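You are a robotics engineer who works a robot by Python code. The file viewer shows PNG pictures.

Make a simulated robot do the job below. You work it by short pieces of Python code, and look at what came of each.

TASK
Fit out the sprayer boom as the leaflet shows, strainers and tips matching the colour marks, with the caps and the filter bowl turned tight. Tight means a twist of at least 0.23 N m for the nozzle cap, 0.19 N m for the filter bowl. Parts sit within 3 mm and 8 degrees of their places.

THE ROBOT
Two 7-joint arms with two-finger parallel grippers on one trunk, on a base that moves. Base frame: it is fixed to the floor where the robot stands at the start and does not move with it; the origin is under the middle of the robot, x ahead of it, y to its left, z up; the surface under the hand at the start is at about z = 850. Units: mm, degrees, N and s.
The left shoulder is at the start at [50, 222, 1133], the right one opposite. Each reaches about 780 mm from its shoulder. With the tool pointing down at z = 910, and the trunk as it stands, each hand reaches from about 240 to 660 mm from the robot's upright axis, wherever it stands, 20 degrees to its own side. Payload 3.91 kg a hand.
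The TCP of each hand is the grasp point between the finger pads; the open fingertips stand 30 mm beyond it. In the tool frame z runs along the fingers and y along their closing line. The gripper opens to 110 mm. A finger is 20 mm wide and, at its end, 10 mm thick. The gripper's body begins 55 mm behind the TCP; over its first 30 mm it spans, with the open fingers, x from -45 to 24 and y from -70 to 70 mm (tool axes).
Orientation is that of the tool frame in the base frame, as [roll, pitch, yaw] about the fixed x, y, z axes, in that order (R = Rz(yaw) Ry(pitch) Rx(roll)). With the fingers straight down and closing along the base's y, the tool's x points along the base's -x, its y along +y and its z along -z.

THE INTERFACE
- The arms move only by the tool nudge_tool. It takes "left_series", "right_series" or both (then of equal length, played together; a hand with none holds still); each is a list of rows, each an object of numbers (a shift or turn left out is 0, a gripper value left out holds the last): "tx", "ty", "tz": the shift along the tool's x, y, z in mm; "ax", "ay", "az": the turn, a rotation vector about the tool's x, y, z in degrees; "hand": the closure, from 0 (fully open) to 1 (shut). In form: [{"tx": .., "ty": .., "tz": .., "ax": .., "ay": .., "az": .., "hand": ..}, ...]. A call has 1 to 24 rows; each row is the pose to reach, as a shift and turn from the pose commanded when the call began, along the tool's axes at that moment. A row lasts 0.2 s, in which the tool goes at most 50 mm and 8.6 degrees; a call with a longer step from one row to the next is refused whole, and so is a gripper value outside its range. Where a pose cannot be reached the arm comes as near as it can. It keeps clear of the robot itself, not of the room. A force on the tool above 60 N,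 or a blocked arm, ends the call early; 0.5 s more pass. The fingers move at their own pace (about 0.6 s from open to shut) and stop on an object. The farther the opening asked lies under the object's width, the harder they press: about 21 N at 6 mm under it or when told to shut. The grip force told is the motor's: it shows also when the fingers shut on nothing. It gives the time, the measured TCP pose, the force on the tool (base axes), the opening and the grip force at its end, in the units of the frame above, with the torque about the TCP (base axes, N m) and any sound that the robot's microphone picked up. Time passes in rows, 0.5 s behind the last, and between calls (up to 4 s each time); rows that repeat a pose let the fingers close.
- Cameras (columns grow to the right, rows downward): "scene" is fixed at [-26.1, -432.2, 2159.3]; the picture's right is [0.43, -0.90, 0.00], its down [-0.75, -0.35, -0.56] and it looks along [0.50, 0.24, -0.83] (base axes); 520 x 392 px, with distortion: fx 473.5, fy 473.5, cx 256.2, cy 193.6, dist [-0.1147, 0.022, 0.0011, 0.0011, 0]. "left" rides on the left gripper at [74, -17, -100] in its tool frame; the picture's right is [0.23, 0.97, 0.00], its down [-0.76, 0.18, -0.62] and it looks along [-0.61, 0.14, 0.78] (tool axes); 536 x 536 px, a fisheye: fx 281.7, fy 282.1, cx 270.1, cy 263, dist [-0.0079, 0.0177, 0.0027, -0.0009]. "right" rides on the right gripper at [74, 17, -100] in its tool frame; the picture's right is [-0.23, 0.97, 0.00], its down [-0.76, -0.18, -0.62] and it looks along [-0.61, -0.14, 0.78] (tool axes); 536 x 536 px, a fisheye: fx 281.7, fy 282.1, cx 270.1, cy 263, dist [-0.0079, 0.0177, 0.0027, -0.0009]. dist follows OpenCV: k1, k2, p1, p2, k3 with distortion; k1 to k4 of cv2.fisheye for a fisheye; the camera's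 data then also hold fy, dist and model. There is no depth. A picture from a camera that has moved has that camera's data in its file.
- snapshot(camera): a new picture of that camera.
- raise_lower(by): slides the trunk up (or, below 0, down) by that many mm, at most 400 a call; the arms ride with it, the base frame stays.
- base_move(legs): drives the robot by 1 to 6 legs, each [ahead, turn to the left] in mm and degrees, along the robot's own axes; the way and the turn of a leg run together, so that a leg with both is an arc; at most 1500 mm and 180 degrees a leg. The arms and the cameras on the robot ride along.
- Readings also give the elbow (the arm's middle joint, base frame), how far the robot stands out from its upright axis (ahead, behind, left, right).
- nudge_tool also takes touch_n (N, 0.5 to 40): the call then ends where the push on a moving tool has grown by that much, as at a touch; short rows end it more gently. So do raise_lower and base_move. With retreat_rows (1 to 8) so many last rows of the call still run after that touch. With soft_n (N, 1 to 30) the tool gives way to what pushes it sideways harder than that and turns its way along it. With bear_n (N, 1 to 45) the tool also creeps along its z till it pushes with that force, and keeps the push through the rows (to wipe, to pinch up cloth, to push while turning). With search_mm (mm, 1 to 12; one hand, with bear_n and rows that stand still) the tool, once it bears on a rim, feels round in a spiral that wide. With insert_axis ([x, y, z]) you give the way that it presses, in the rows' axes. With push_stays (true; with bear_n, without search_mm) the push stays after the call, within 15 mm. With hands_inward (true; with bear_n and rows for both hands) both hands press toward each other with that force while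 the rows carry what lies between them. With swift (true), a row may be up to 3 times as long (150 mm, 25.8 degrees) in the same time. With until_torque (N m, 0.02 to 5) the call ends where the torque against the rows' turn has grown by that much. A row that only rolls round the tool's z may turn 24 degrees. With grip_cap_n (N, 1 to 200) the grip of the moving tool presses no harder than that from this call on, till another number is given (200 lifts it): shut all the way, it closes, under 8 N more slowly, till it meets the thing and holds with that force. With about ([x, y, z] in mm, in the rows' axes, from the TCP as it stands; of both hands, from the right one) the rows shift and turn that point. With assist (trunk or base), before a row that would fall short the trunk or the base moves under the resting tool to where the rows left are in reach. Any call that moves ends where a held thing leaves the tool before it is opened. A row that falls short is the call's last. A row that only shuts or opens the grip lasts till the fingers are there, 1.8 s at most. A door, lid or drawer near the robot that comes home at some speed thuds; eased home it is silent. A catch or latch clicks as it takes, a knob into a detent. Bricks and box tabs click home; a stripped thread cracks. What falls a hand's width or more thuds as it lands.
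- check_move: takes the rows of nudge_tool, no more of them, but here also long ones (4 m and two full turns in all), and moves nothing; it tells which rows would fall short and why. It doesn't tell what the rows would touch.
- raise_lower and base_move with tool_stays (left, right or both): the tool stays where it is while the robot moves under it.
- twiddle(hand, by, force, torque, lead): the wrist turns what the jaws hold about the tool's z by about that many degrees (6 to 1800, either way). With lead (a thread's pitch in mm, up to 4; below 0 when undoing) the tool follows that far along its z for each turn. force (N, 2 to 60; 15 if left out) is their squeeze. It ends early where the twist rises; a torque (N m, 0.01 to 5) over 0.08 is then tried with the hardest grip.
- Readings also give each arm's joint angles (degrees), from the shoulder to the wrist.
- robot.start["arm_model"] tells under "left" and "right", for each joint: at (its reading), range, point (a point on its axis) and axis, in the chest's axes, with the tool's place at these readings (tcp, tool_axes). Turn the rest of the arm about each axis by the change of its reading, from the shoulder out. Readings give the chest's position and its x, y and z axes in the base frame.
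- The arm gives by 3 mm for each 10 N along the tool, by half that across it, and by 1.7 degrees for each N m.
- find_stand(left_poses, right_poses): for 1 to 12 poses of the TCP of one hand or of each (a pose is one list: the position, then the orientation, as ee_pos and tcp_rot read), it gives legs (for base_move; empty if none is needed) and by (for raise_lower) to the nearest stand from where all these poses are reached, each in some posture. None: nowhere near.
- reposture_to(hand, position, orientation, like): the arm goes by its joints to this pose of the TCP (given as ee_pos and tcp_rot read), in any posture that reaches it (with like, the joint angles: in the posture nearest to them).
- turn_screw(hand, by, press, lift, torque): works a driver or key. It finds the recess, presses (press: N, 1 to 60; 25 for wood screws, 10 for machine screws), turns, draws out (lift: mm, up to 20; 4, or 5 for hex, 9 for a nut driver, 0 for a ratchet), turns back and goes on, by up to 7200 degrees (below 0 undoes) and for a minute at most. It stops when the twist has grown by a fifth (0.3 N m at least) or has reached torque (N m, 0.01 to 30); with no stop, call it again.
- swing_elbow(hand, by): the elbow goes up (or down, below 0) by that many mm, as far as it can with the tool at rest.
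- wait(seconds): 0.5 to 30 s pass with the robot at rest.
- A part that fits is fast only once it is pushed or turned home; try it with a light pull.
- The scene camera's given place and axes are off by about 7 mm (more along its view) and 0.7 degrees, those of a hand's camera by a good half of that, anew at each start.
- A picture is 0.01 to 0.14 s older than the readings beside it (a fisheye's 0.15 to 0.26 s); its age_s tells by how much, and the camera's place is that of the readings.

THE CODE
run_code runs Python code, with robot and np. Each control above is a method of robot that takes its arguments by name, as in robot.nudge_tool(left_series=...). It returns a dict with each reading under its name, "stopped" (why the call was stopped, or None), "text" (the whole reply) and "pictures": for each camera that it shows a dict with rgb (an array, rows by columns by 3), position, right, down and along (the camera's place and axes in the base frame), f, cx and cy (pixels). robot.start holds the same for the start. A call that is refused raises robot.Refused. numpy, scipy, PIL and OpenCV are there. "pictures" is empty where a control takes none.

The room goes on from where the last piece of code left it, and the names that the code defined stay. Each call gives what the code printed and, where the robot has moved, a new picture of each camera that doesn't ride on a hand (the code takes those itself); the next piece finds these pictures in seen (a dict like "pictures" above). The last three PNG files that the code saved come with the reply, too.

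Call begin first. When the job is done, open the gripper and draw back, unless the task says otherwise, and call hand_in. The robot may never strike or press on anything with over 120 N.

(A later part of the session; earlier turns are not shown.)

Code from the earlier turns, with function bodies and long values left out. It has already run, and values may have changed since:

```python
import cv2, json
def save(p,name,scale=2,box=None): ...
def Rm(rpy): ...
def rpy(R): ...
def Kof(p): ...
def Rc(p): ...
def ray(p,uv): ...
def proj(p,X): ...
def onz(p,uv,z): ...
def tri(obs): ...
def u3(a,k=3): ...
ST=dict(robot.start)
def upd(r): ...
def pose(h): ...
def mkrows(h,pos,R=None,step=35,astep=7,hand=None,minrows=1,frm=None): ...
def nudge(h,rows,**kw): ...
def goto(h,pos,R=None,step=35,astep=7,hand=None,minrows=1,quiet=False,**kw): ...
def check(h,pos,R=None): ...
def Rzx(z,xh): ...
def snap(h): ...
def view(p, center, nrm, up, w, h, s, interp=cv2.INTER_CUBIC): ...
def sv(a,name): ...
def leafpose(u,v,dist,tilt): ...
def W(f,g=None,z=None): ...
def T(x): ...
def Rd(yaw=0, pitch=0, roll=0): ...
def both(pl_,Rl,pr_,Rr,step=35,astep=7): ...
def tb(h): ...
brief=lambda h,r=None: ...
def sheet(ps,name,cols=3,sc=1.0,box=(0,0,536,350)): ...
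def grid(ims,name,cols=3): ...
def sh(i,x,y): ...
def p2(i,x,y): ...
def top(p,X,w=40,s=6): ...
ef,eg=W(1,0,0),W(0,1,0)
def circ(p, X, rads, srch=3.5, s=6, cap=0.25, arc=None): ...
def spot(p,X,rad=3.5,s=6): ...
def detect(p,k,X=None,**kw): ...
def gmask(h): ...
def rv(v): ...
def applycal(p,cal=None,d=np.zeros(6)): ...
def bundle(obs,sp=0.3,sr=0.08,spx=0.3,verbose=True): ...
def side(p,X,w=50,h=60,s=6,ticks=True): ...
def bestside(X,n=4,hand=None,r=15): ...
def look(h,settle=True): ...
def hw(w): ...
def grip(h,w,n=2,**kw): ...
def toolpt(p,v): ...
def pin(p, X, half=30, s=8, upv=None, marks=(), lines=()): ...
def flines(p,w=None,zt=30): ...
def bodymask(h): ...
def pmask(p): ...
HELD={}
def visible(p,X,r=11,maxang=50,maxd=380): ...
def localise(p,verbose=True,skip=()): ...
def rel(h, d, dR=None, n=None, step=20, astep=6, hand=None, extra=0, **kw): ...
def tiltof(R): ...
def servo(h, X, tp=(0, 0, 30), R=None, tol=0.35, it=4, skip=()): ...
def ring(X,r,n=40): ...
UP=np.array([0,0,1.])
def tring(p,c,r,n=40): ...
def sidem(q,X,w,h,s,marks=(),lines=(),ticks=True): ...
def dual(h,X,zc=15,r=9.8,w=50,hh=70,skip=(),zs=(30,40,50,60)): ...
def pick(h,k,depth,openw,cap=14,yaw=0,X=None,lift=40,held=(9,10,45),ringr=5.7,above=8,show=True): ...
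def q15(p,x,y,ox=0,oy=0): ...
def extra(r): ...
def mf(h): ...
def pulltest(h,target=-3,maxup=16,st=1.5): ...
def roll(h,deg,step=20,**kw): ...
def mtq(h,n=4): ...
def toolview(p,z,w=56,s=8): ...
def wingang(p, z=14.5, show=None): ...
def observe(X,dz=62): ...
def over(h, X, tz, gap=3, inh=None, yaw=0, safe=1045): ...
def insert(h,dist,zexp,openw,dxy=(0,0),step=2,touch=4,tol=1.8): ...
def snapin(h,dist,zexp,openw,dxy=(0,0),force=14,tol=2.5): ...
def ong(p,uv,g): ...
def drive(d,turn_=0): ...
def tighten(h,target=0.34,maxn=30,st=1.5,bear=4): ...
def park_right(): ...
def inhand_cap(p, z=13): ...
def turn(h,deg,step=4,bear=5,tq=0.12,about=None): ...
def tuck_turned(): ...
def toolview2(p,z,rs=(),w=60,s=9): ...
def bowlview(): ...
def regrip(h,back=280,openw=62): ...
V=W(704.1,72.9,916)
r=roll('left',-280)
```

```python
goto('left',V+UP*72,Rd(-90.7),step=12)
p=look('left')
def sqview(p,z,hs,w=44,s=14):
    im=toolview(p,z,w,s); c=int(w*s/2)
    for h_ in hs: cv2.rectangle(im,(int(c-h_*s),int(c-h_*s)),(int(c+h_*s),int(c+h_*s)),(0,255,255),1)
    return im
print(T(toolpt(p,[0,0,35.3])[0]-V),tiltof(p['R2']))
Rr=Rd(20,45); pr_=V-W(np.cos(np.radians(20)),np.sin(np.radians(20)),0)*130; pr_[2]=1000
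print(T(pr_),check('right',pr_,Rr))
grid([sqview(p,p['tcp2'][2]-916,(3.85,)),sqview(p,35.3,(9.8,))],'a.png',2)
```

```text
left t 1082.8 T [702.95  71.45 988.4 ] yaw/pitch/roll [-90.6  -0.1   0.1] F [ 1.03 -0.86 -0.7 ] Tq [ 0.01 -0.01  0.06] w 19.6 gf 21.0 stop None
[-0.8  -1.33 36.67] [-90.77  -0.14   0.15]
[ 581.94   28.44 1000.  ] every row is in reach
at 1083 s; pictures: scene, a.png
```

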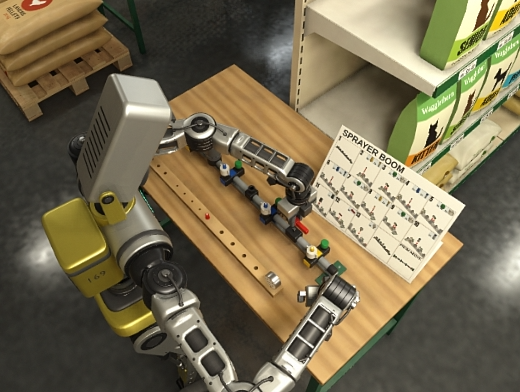

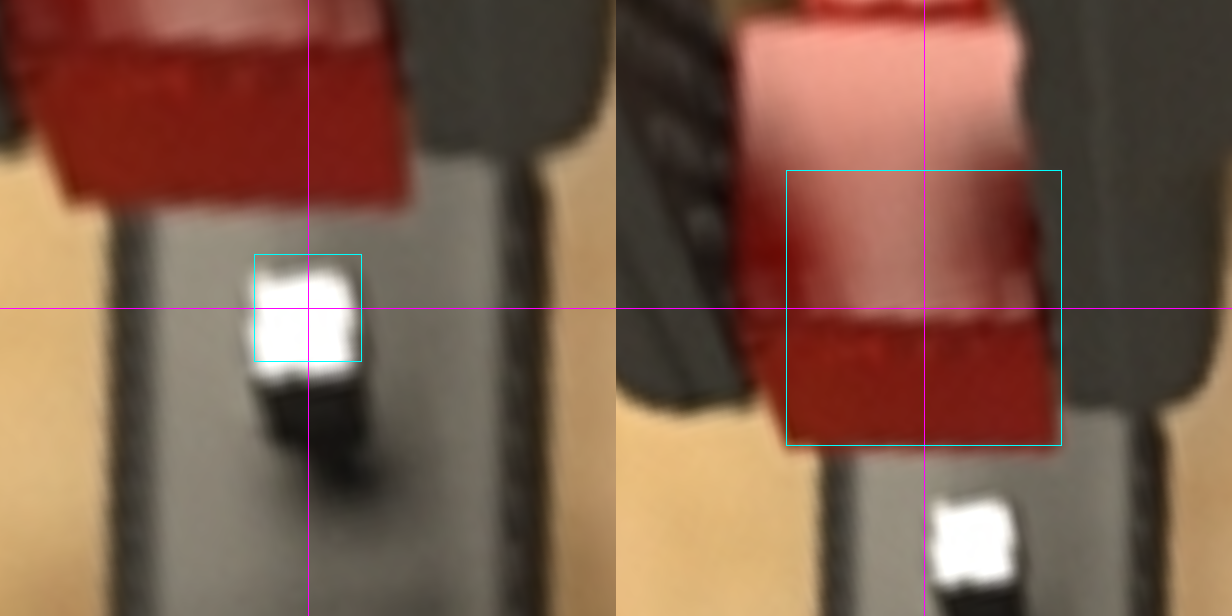

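```python
r=rel('left',[0.5,0.9,-33],step=4,touch_n=3); tb('left')
goto('right',pr_+W(-10,-60,50),Rr,quiet=True); goto('right',pr_,Rr)
def leverview():
    p=look('left'); q=look('right',False)
    m=[toolpt(p,[[0,0,z] for z in(30,40,50)])]
    sv(np.hstack([sidem(q,V,70,50,14,marks=m),sqview(p,p['tcp2'][2]-902.5,(3.85,),50,14)]),'a.png')
    print(T(toolpt(p,[0,0,35.3])[0]-V),tiltof(p['R2'])); return p,q
p,q=leverview()
```

```text
left t 1085.5 T [703.55  72.81 955.  ] yaw/pitch/roll [-90.6  -0.2   0.1] F [ 0.06  0.36 -1.1 ] Tq [-0.03 -0.01  0.01] w 19.6 gf 21.4 stop None
right t 1088.2 T [ 584.06   28.52 1000.6 ] yaw/pitch/roll [19.7 44.8  0.1] F [ 0.25 -0.33  0.5 ] Tq [ 0.01  0.01 -0.02] w 109.5 gf 0.1 stop None
[-0.36 -0.14  3.97] [-90.71  -0.12   0.08]
at 1089 s; pictures: scene, a.png
```

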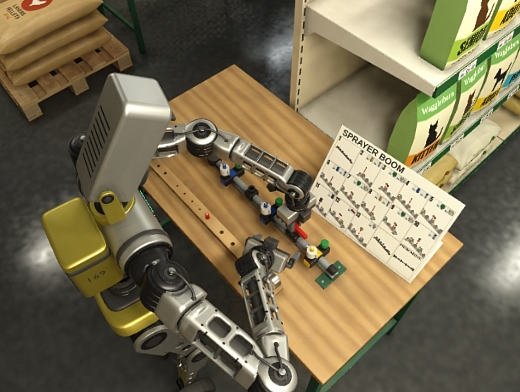

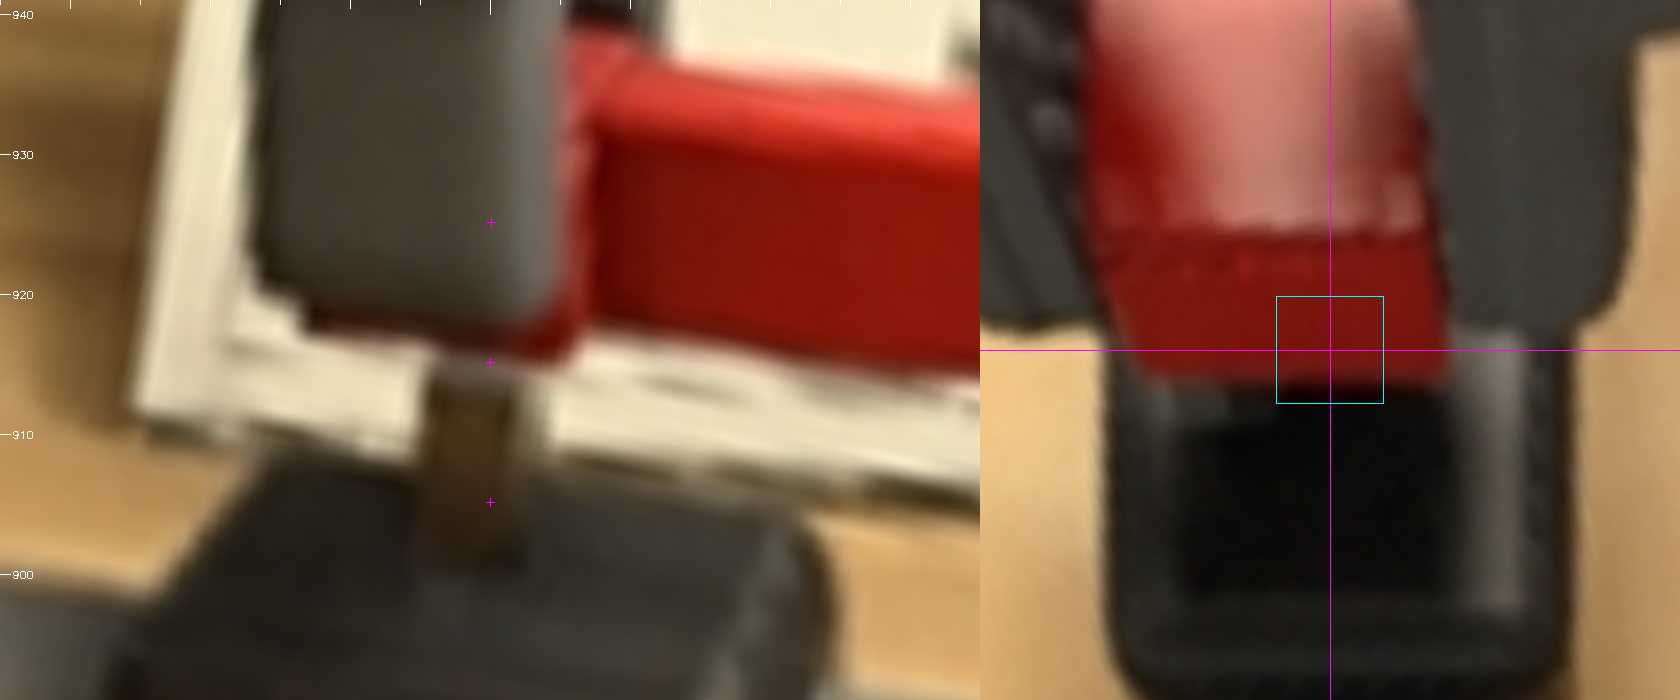

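```python
rel('left',[0,-0.5,-1],n=2)
r=rel('left',[0,0,-20],step=1,touch_n=4); tb('left'); extra(r)
p,q=leverview()
```

```text
left t 1093.9 T [704.99  73.   937.7 ] yaw/pitch/roll [-90.6  -0.1   0. ] F [ 1.49 -0.65  1.  ] Tq [-0.04  0.1  -0.03] w 19.6 gf 20.9 stop stopped in row 21 (left hand): the force on the tool changed by as much as was asked; the commanded pose now lies on the row's line, as far along as the tool got
  >> heard: snap | stopped in row 21 (left hand): the force on the tool changed by as much as was asked; the commanded pose now lies on the row's line, as far along as the tool got
[  1.93   1.03 -13.28] [-90.8   -0.2   -0.06]
at 1094 s; pictures: scene, a.png
```

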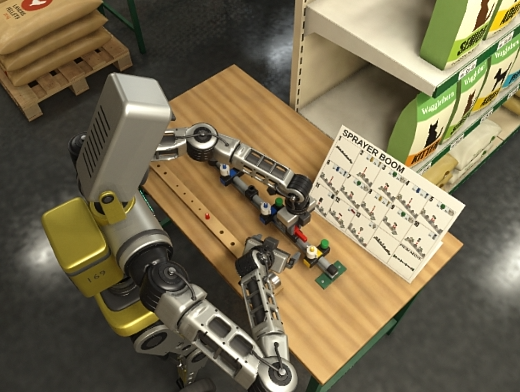

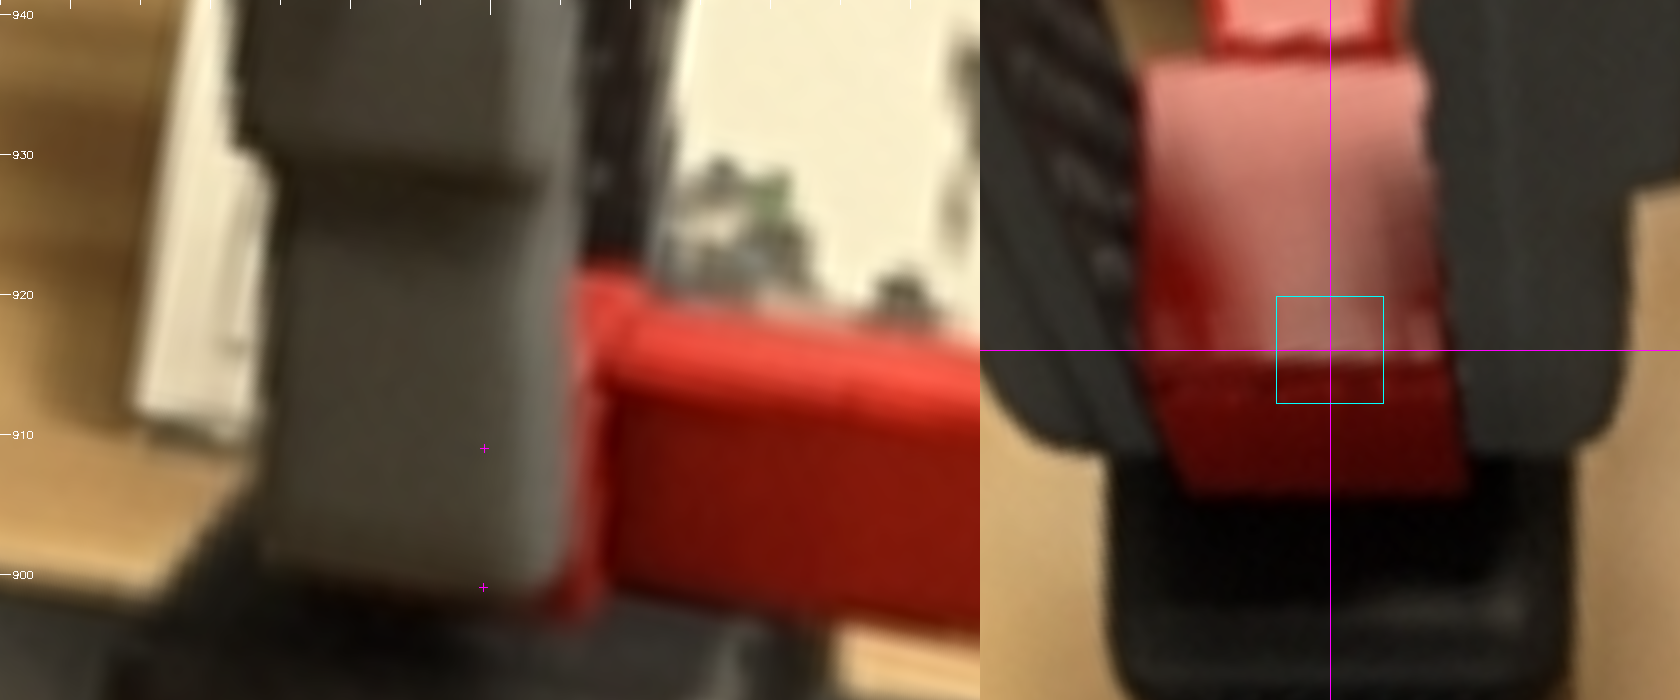

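```python
r=nudge('left',[{'tz':0}]*8,bear_n=10);tb('left');extra(r)
rel('left',[0,0,3],n=3)
f,dz=pulltest('left',target=-2.5)
if dz<2.5:
    rel('left',[0,0,-2],n=2); grip('left',36,n=2); HELD.pop('left',None); rel('left',[0,0,70],step=10)
    p=look('left'); q=look('right',False)
    sv(np.hstack([sidem(q,V-eg*15,100,70,8),top(p,V-eg*18+UP*1,70,8)]),'a.png')
```

```text
left t 1096.1 T [704.95  73.1  937.6 ] yaw/pitch/roll [-90.6  -0.1   0.1] F [-0.27  0.86 10.2 ] Tq [ 0.06  0.12 -0.03] w 19.6 gf 20.9 stop None
  up 1.5 F [ 2.79 -2.49 -0.71] dz 0.0
  up 3.0 F [ 2.53 -2.24 -1.96] dz 0.0
  >> heard: pop
  up 4.5 F [ 0.33 -0.73 -4.37] dz 3.0
at 1100 s; pictures: scene
```

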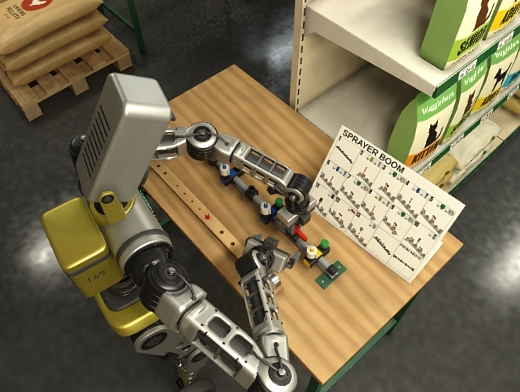

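```python
r=rel('left',[0.3,-0.3,-2],n=2); extra(r)
r=nudge('left',[{'tz':0}]*12,bear_n=10);tb('left');extra(r)
rel('left',[0,0,2],n=2,extra=3); print(mf('left')); tb('left')
if ST['left_ee_pos'][2]<938.8 and mf('left')[2]>0.5:
    r=grip('left',36,n=2); extra(r); HELD.pop('left',None); r=rel('left',[0,0,70],step=10); extra(r)
    p=look('left'); q=look('right',False)
    sv(np.hstack([sidem(q,V-eg*15,100,70,8),top(p,V-eg*18+UP*1,70,8)]),'a.png')
```

```text
left t 1103.8 T [704.04  72.69 938.5 ] yaw/pitch/roll [-90.5  -0.1   0.2] F [0.27 1.87 8.2 ] Tq [-0.02  0.04 -0.02] w 19.6 gf 20.8 stop None
[-0.17  0.81  6.29]
left t 1104.9 T [704.04  72.69 938.5 ] yaw/pitch/roll [-90.5  -0.1   0.2] F [-0.69  0.57  6.1 ] Tq [ 0.02  0.04 -0.02] w 19.6 gf 21.2 stop None
at 1108 s; pictures: scene, a.png
```

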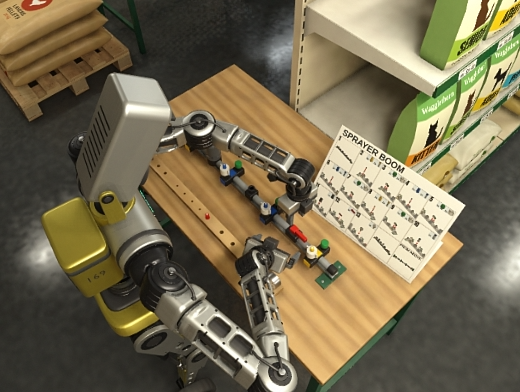

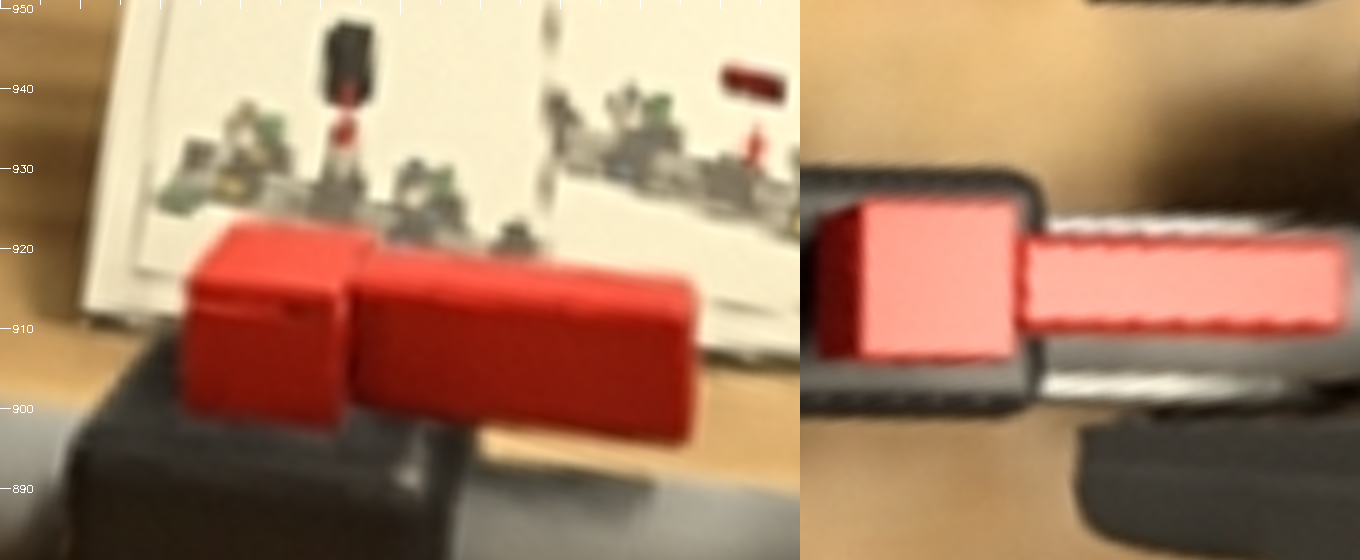

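```python
r=rel('left',[0,0,-45],step=10)
p=look('left'); e=T(np.r_[V[:2],938.3]-p['tcp2']); print(e)
r=rel('left',e,step=4,touch_n=4); tb('left')
r=grip('left',0,n=3); extra(r); tb('left')
for i in range(4):
    r=rel('left',[0,0,1.2],n=2,extra=3); extra(r); print(mf('left'),ST['left_ee_pos'][2])
r=rel('left',[0,0,6],n=6,extra=2); extra(r); print(mf('left'),ST['left_ee_pos'][2])
p,q=leverview()
```

```text
[ -0.35   0.73 -21.56]
left t 1111.8 T [703.36  73.49 938.7 ] yaw/pitch/roll [-90.6  -0.2   0.1] F [ 0.2  -0.46  0.5 ] Tq [-0.01 -0.01 -0.01] w 35.4 gf 0.0 stop None
  >> heard: snap
left t 1112.8 T [704.28  72.14 938.3 ] yaw/pitch/roll [-90.5   0.3   0.4] F [ 2.8 -0.4  1.6] Tq [-0.06  0.11  0.  ] w 19.7 gf 21.3 stop None
[ 0.39 -0.47 -2.71] 938.3
[ 2.52 -2.37 -5.35] 938.3
  >> heard: pop
[1.15 0.17 0.39] 942.0
[1.01 0.36 0.08] 943.5
[ 2.35 -0.69 -0.98] 948.3
[ 0.43  0.23 -3.48] [-90.68   0.21   0.15]
at 1119 s; pictures: scene, a.png
```

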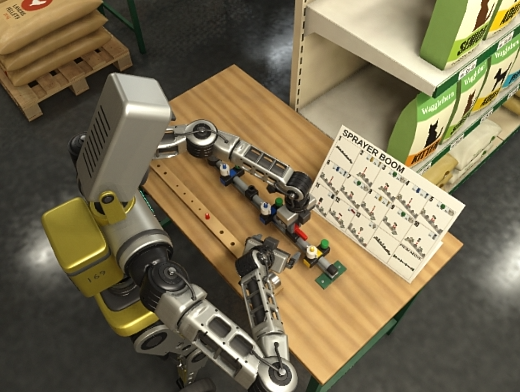

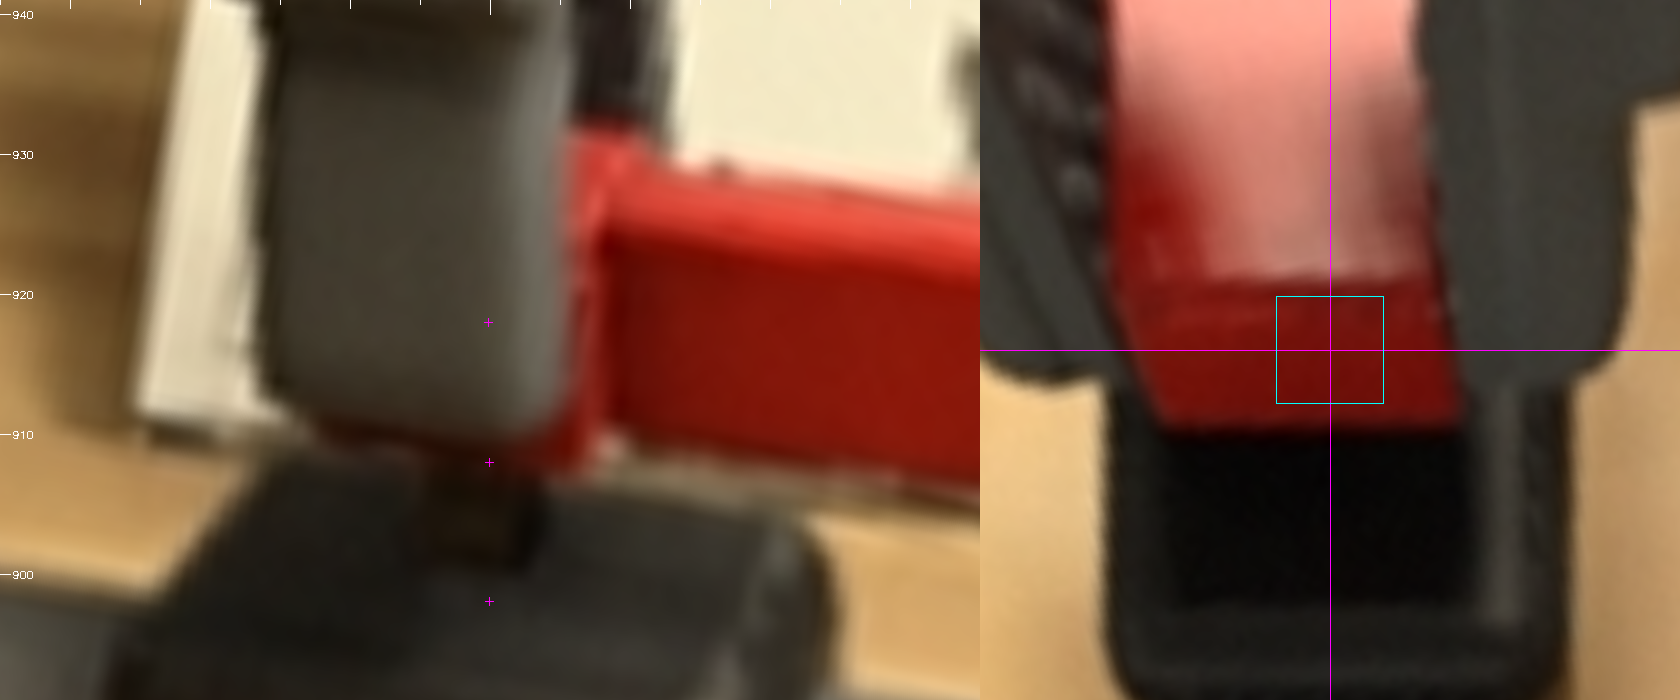

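```python
upd(robot.wait(seconds=3))
r=rel('left',[0.4,-0.1,-14],step=0.8,touch_n=4); tb('left'); extra(r); heard='snap' in r['text']
r=nudge('left',[{'tz':0}]*8,bear_n=8);tb('left');extra(r); heard|='snap' in r['text']
print(heard)
if heard:
    r=rel('left',[0,0,1.5],n=2,extra=3); extra(r); print(mf('left'))
    r=grip('left',36,n=2); extra(r); r=rel('left',[0,0,70],step=10); extra(r)
    p=look('left'); q=look('right',False)
    sv(np.hstack([sidem(q,V-eg*15,100,70,8),top(p,V-eg*18+UP*1,70,8)]),'a.png')
```

```text
left t 1126.5 T [703.79  72.26 938.7 ] yaw/pitch/roll [-90.7   0.2   0.1] F [-0.51  0.65  0.4 ] Tq [-0.01 -0.12  0.04] w 19.7 gf 21.0 stop stopped in row 18 (left hand): the force on the tool changed by as much as was asked; the commanded pose now lies on the row's line, as far along as the tool got
  >> heard: snap | stopped in row 18 (left hand): the force on the tool changed by as much as was asked; the commanded pose now lies on the row's line, as far along as the tool got
left t 1128.3 T [703.7   72.22 938.7 ] yaw/pitch/roll [-90.6   0.1   0.2] F [-0.58  1.82  8.3 ] Tq [ 0.04 -0.04 -0.01] w 19.7 gf 20.8 stop None
True
[0.22 2.36 4.13]
at 1133 s; pictures: scene, a.png
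```

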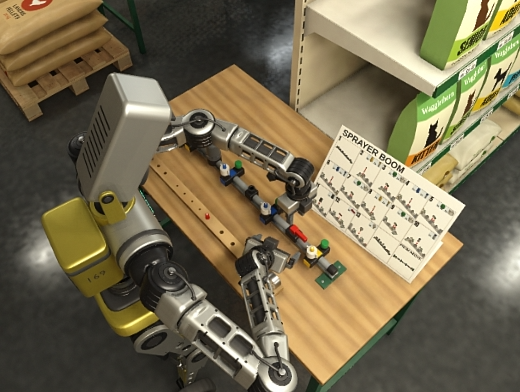

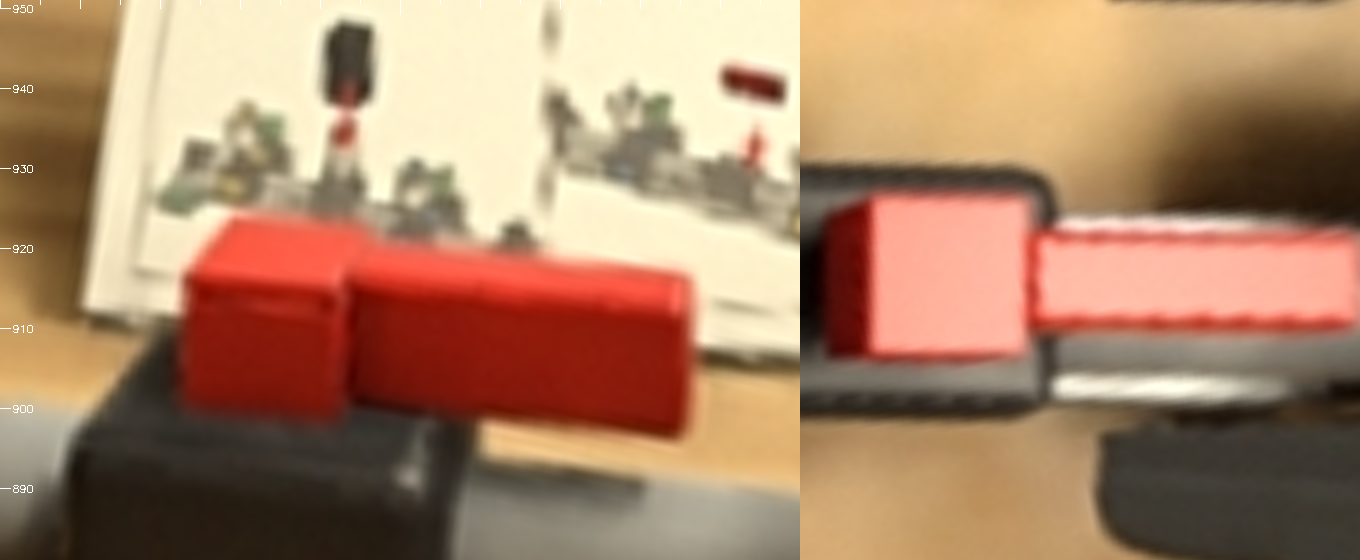

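```python
goto('right',W(560,-30,1050),Rd(0,10),quiet=True)
rel('left',[0,0,60],step=25)
goto('left',W(700,420,1080),Rd(-90),quiet=True); print(ST['left_joint angles'])
goto('right',W(618,12,1010),Rd(-0.7),quiet=True,hand=hw(70)); g1=look('right')
goto('right',W(544,-5,985),Rd(-0.7)); g2=look('right')
GA=W(544,-5,905)
grid([toolview(g1,0)[:1,:1].repeat(1,0) for _ in ()]+[top(g1,GA,70,10),sqview(g2,g2['tcp2'][2]-905,(),70,10)],'a.png',2)
print(T(g1['position']),T(g2['tcp2']))
```

```text
[104.0, 52.5, -99.6, 106.5, -81.2, 89.0, 151.6]
right t 1141.0 T [544.43  -5.79 984.6 ] yaw/pitch/roll [-1.2  0.1 -0.1] F [-1.    0.54  0.2 ] Tq [ 0.01 -0.02  0.01] w 69.9 gf 0.1 stop None
[ 549.07   33.02 1105.28] [543.86  -4.31 984.15]
at 1141 s; pictures: scene, a.png
```

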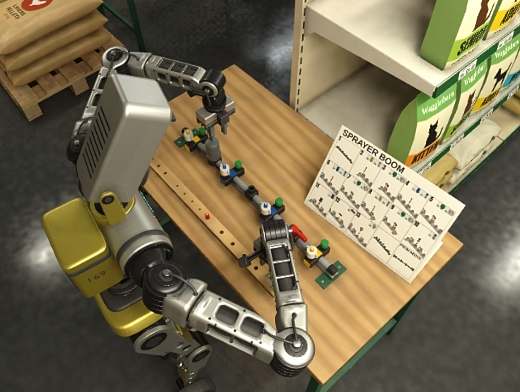

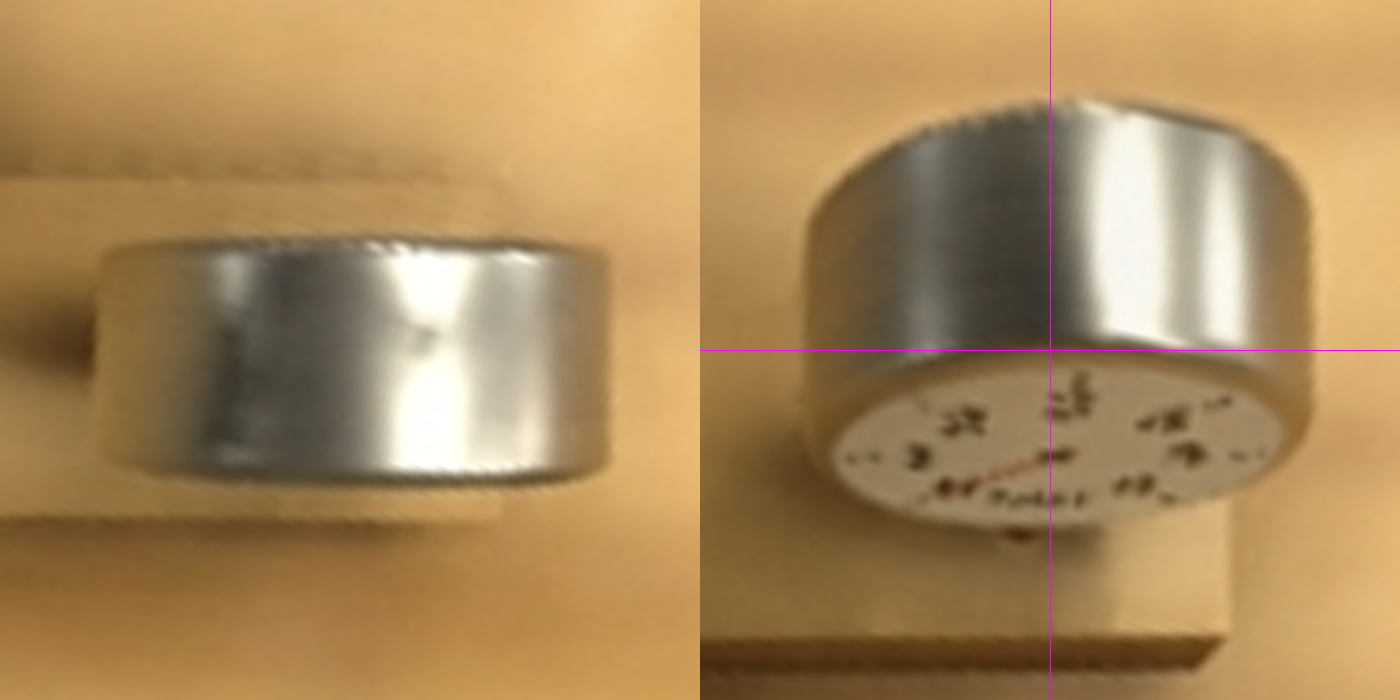

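```python
r=rel('right',[-0.3,-0.8,-64],step=5,touch_n=4); tb('right')
p=look('right'); im1=sqview(p,p['tcp2'][2]-905,(),80,8)
if not r['stopped']:
    r=grip('right',0,n=3,grip_cap_n=200); tb('right'); zG=ST['right_ee_pos'][2]
    r=rel('right',[0,0,40],step=5); tb('right'); extra(r)
    HELD['right']=(28,-10,65)
    p=look('right'); grid([im1,sqview(p,zG-905,(),80,8)],'a.png',2)
Rl=Rd(-90,50); print(check('left',W(720,390,1030),Rl))
```

```text
right t 1144.5 T [544.35  -6.59 921.  ] yaw/pitch/roll [-1.1 -0.1 -0.2] F [ 0.33 -0.51  0.9 ] Tq [-0.02  0.06 -0.01] w 69.9 gf 0.1 stop None
right t 1146.0 T [544.44  -6.55 921.2 ] yaw/pitch/roll [-1.1 -0.  -0.2] F [-0.71  0.12 -0.2 ] Tq [-0.04  0.01  0.02] w 48.6 gf 21.2 stop None
right t 1148.0 T [543.31  -5.96 962.2 ] yaw/pitch/roll [-1.1 -0.  -0.2] F [-1.09 -0.26 -0.8 ] Tq [-0.02 -0.02 -0.01] w 48.6 gf 20.9 stop None
every row is in reach
at 1149 s; pictures: scene, a.png
```

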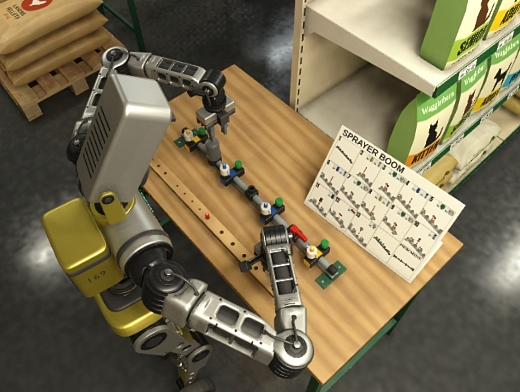

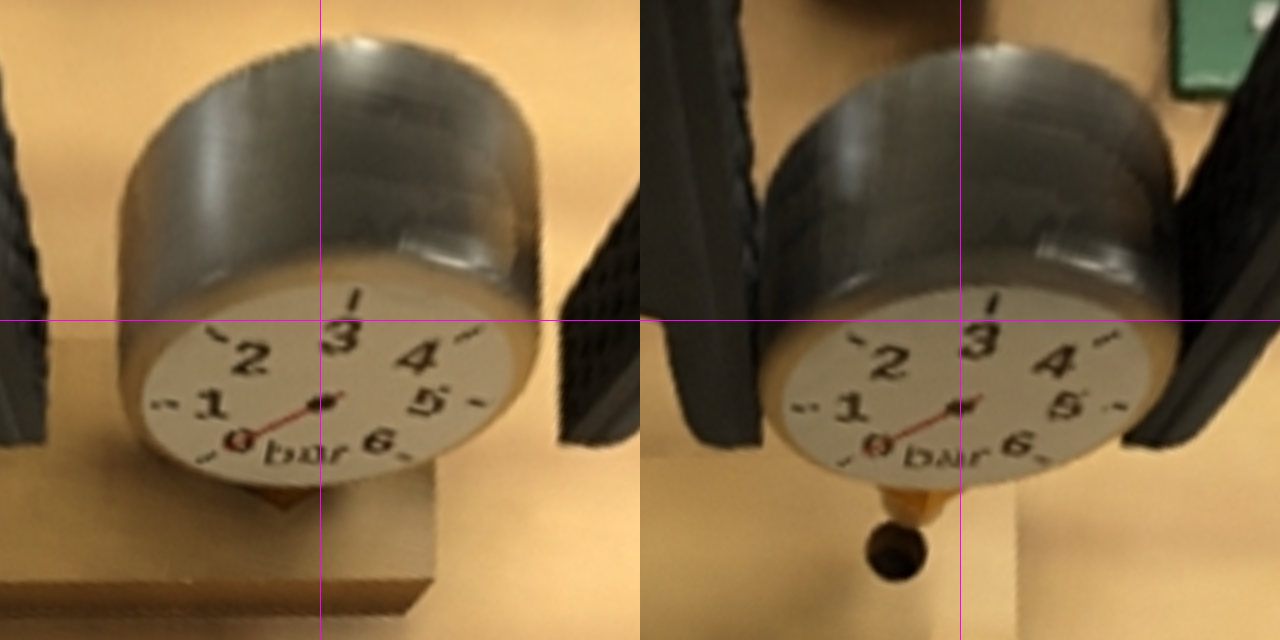

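```python
GPx=W(705.9,272.7,915)
rel('right',[0,0,105],step=25)
goto('left',W(720,470,1085),Rl,quiet=True,hand=0)
goto('right',np.r_[GPx[:2],1066],Rd(-0.9),quiet=True)
goto('right',np.r_[GPx[:2],1000],Rd(-0.9),step=10)
goto('left',W(720,410,1035),Rl)
def gaugeview():
    p=look('right'); q=look('left',False)
    m=[toolpt(p,[[0,0,z] for z in(30,40,50,60,70)])]
    sv(np.hstack([sidem(q,GPx+UP*15,50,70,10,marks=m),toolview2(p,p['tcp2'][2]-915,(11.3,),50,14)]),'a.png')
    print(T(toolpt(p,[0,0,65])[0]-GPx),tiltof(p['R2'])); return p,q
p,q=gaugeview()
```

```text
right t 1156.0 T [ 705.75  272.25 1000.8 ] yaw/pitch/roll [-1.2 -0.1  0.2] F [ 1.32 -0.51 -0.6 ] Tq [0.   0.02 0.01] w 48.6 gf 21.0 stop None
left t 1157.1 T [ 719.5   410.57 1035.3 ] yaw/pitch/roll [-90.   49.8   0.1] F [-0.23  0.77  0.1 ] Tq [-0.    0.01  0.02] w 110.0 gf 0.0 stop None
[-0.56  1.21 19.63] [-1.1  -0.02  0.15]
at 1158 s; pictures: scene, a.png
```

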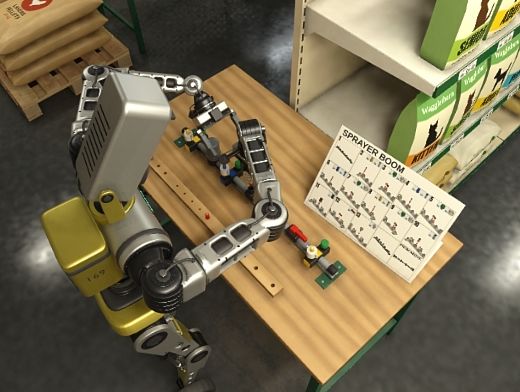

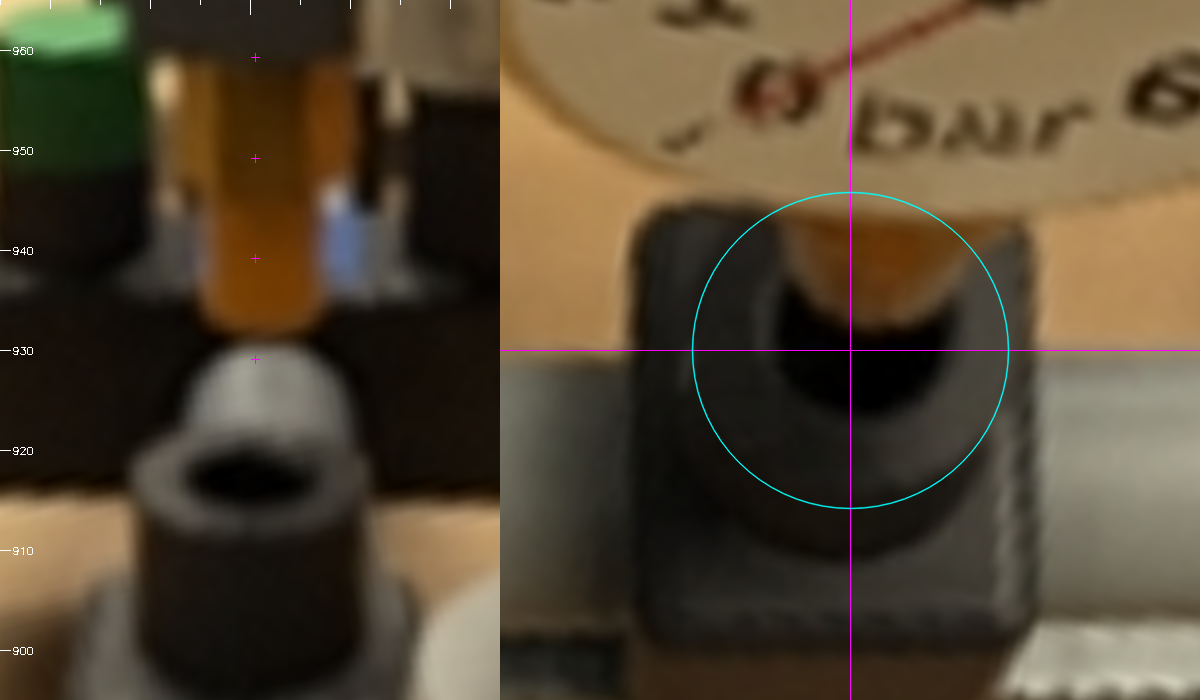

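```python
r=rel('right',[1.3,-1.2,-13.5],step=3,touch_n=3); tb('right')
p,q=gaugeview()
```

```text
right t 1158.9 T [707.88 269.91 987.4 ] yaw/pitch/roll [-1.2 -0.   0.2] F [-0.27 -0.12  0.  ] Tq [0.   0.02 0.01] w 48.6 gf 20.8 stop None
[ 1.38 -0.55  7.43] [-1.08 -0.    0.22]
at 1159 s; pictures: scene, a.png
```

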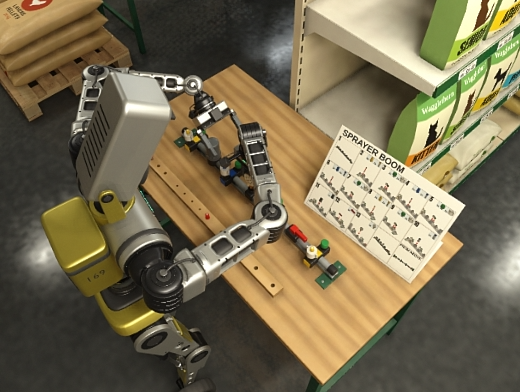

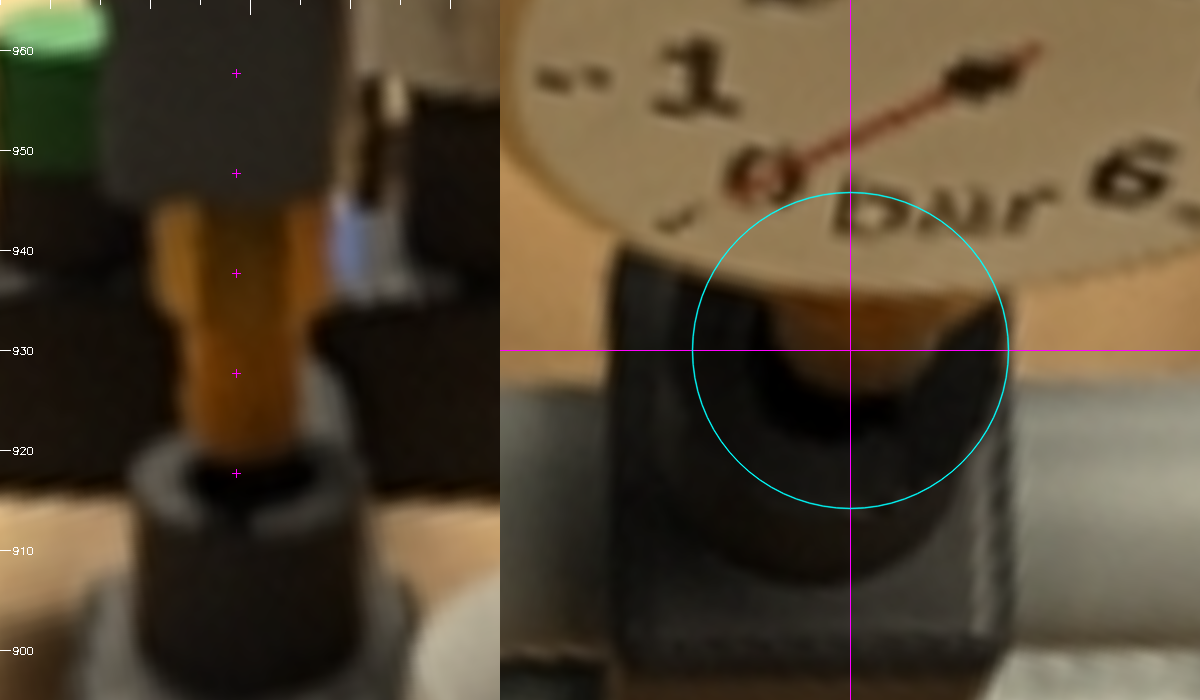

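```python
r=rel('right',[-0.7,0.5,-1],n=2)
r=rel('right',[0,0,-19],step=0.9,touch_n=4); tb('right'); extra(r)
p,q=gaugeview()
```

```text
right t 1164.9 T [707.32 271.42 970.1 ] yaw/pitch/roll [-1. -0.  0.] F [ 0.55  0.24 -0.7 ] Tq [-0.05 -0.04  0.  ] w 48.6 gf 21.0 stop stopped in row 22 (right hand): the force on the tool changed by as much as was asked; the commanded pose now lies on the row's line, as far along as the tool got
  >> heard: snap | stopped in row 22 (right hand): the force on the tool changed by as much as was asked; the commanded pose now lies on the row's line, as far along as the tool got
[  1.54   0.99 -10.16] [-1.08  0.04  0.03]
at 1165 s; pictures: scene, a.png
```

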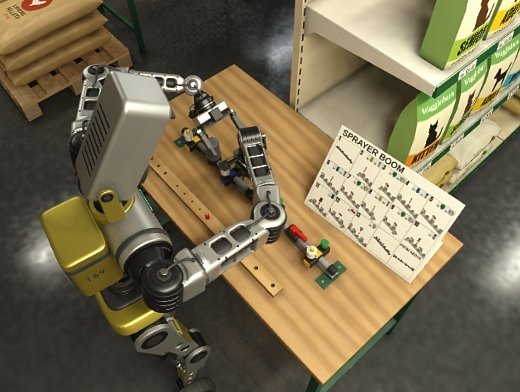

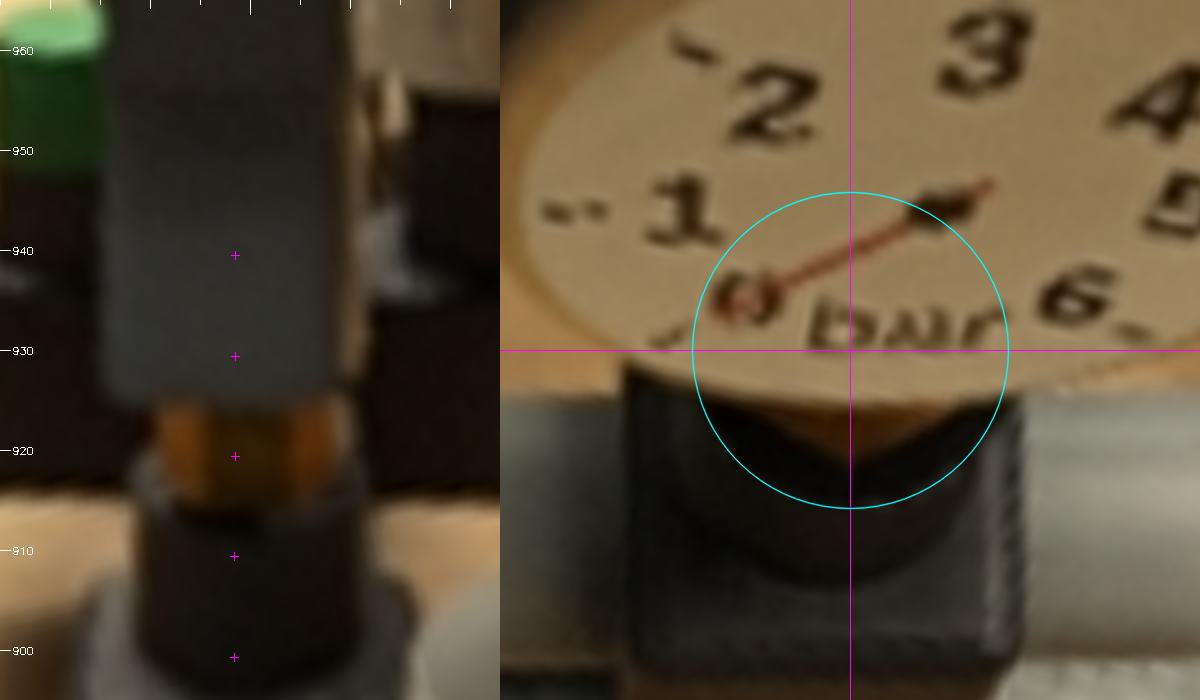

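```python
r=nudge('right',[{'tz':0}]*8,bear_n=9);tb('right');extra(r)
r=rel('right',[0,0,2],n=2,extra=3); extra(r); print(mf('right'))
r=grip('right',70,n=2); extra(r); HELD.pop('right',None); r=rel('right',[0,0,90],step=10); extra(r); tb('right')
p=look('right'); q=look('left',False)
sv(np.hstack([sidem(q,GPx+UP*30,70,90,8),pin(p,GPx+UP*30,45,8)]),'a.png')
```

```text
right t 1167.2 T [707.23 271.38 970.  ] yaw/pitch/roll [-1.2  0.3 -0. ] F [1.27 0.34 9.1 ] Tq [-0.09 -0.07  0.02] w 48.6 gf 20.7 stop None
[1.56 0.98 5.55]
right t 1171.7 T [ 706.84  270.77 1057.4 ] yaw/pitch/roll [-1.2  0.3 -0. ] F [-0.15 -0.4   0.1 ] Tq [-0.01 -0.03  0.  ] w 69.7 gf 0.1 stop None
at 1172 s; pictures: scene, a.png
```

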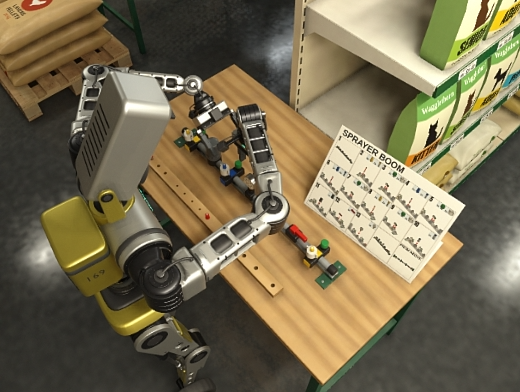

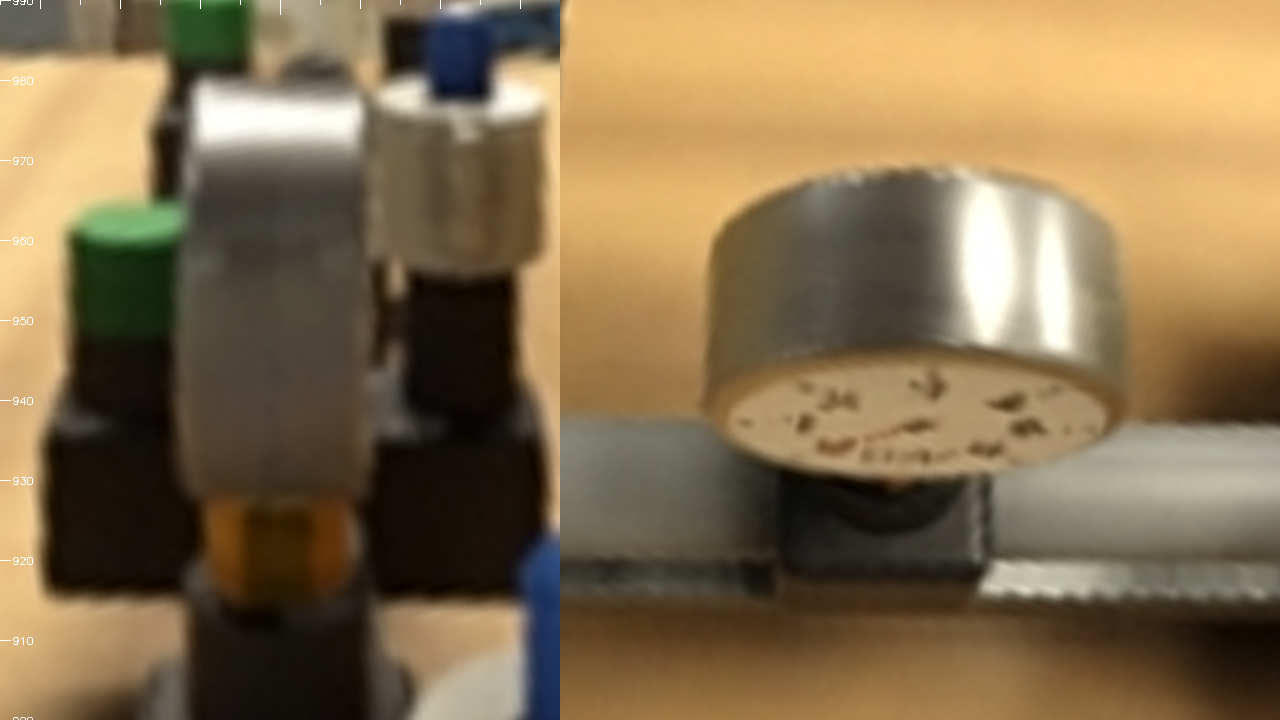

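```python
rel('left',[0,40,50],step=25)
goto('right',W(700,60,1080),Rd(0),hand=0,quiet=True)
goto('left',W(700,480,1090),Rd(-90,0),quiet=True)
r=roll('left',270); extra(r); tb('left')
both(W(660,490,1075),Rd(0,10),W(660,70,1075),Rd(0,10))
a=look('left');b=look('right',False)
def ortho(p,c,w,h,s,z): return view(p,W(c[0],c[1],z),[0,0,1],ef,w,h,s)
sv(ortho(a,(660,470),480,300,3.2,925),'l.png'); sv(ortho(b,(660,90),480,300,3.2,925),'r.png')
```

```text
left t 1180.5 T [ 700.52  479.14 1090.6 ] yaw/pitch/roll [-0.2 -0.   0.1] F [-1.15  0.37 -0.7 ] Tq [-0.02  0.01 -0.02] w 110.0 gf 0.0 stop None
at 1182 s; pictures: scene, l.png, r.png
```

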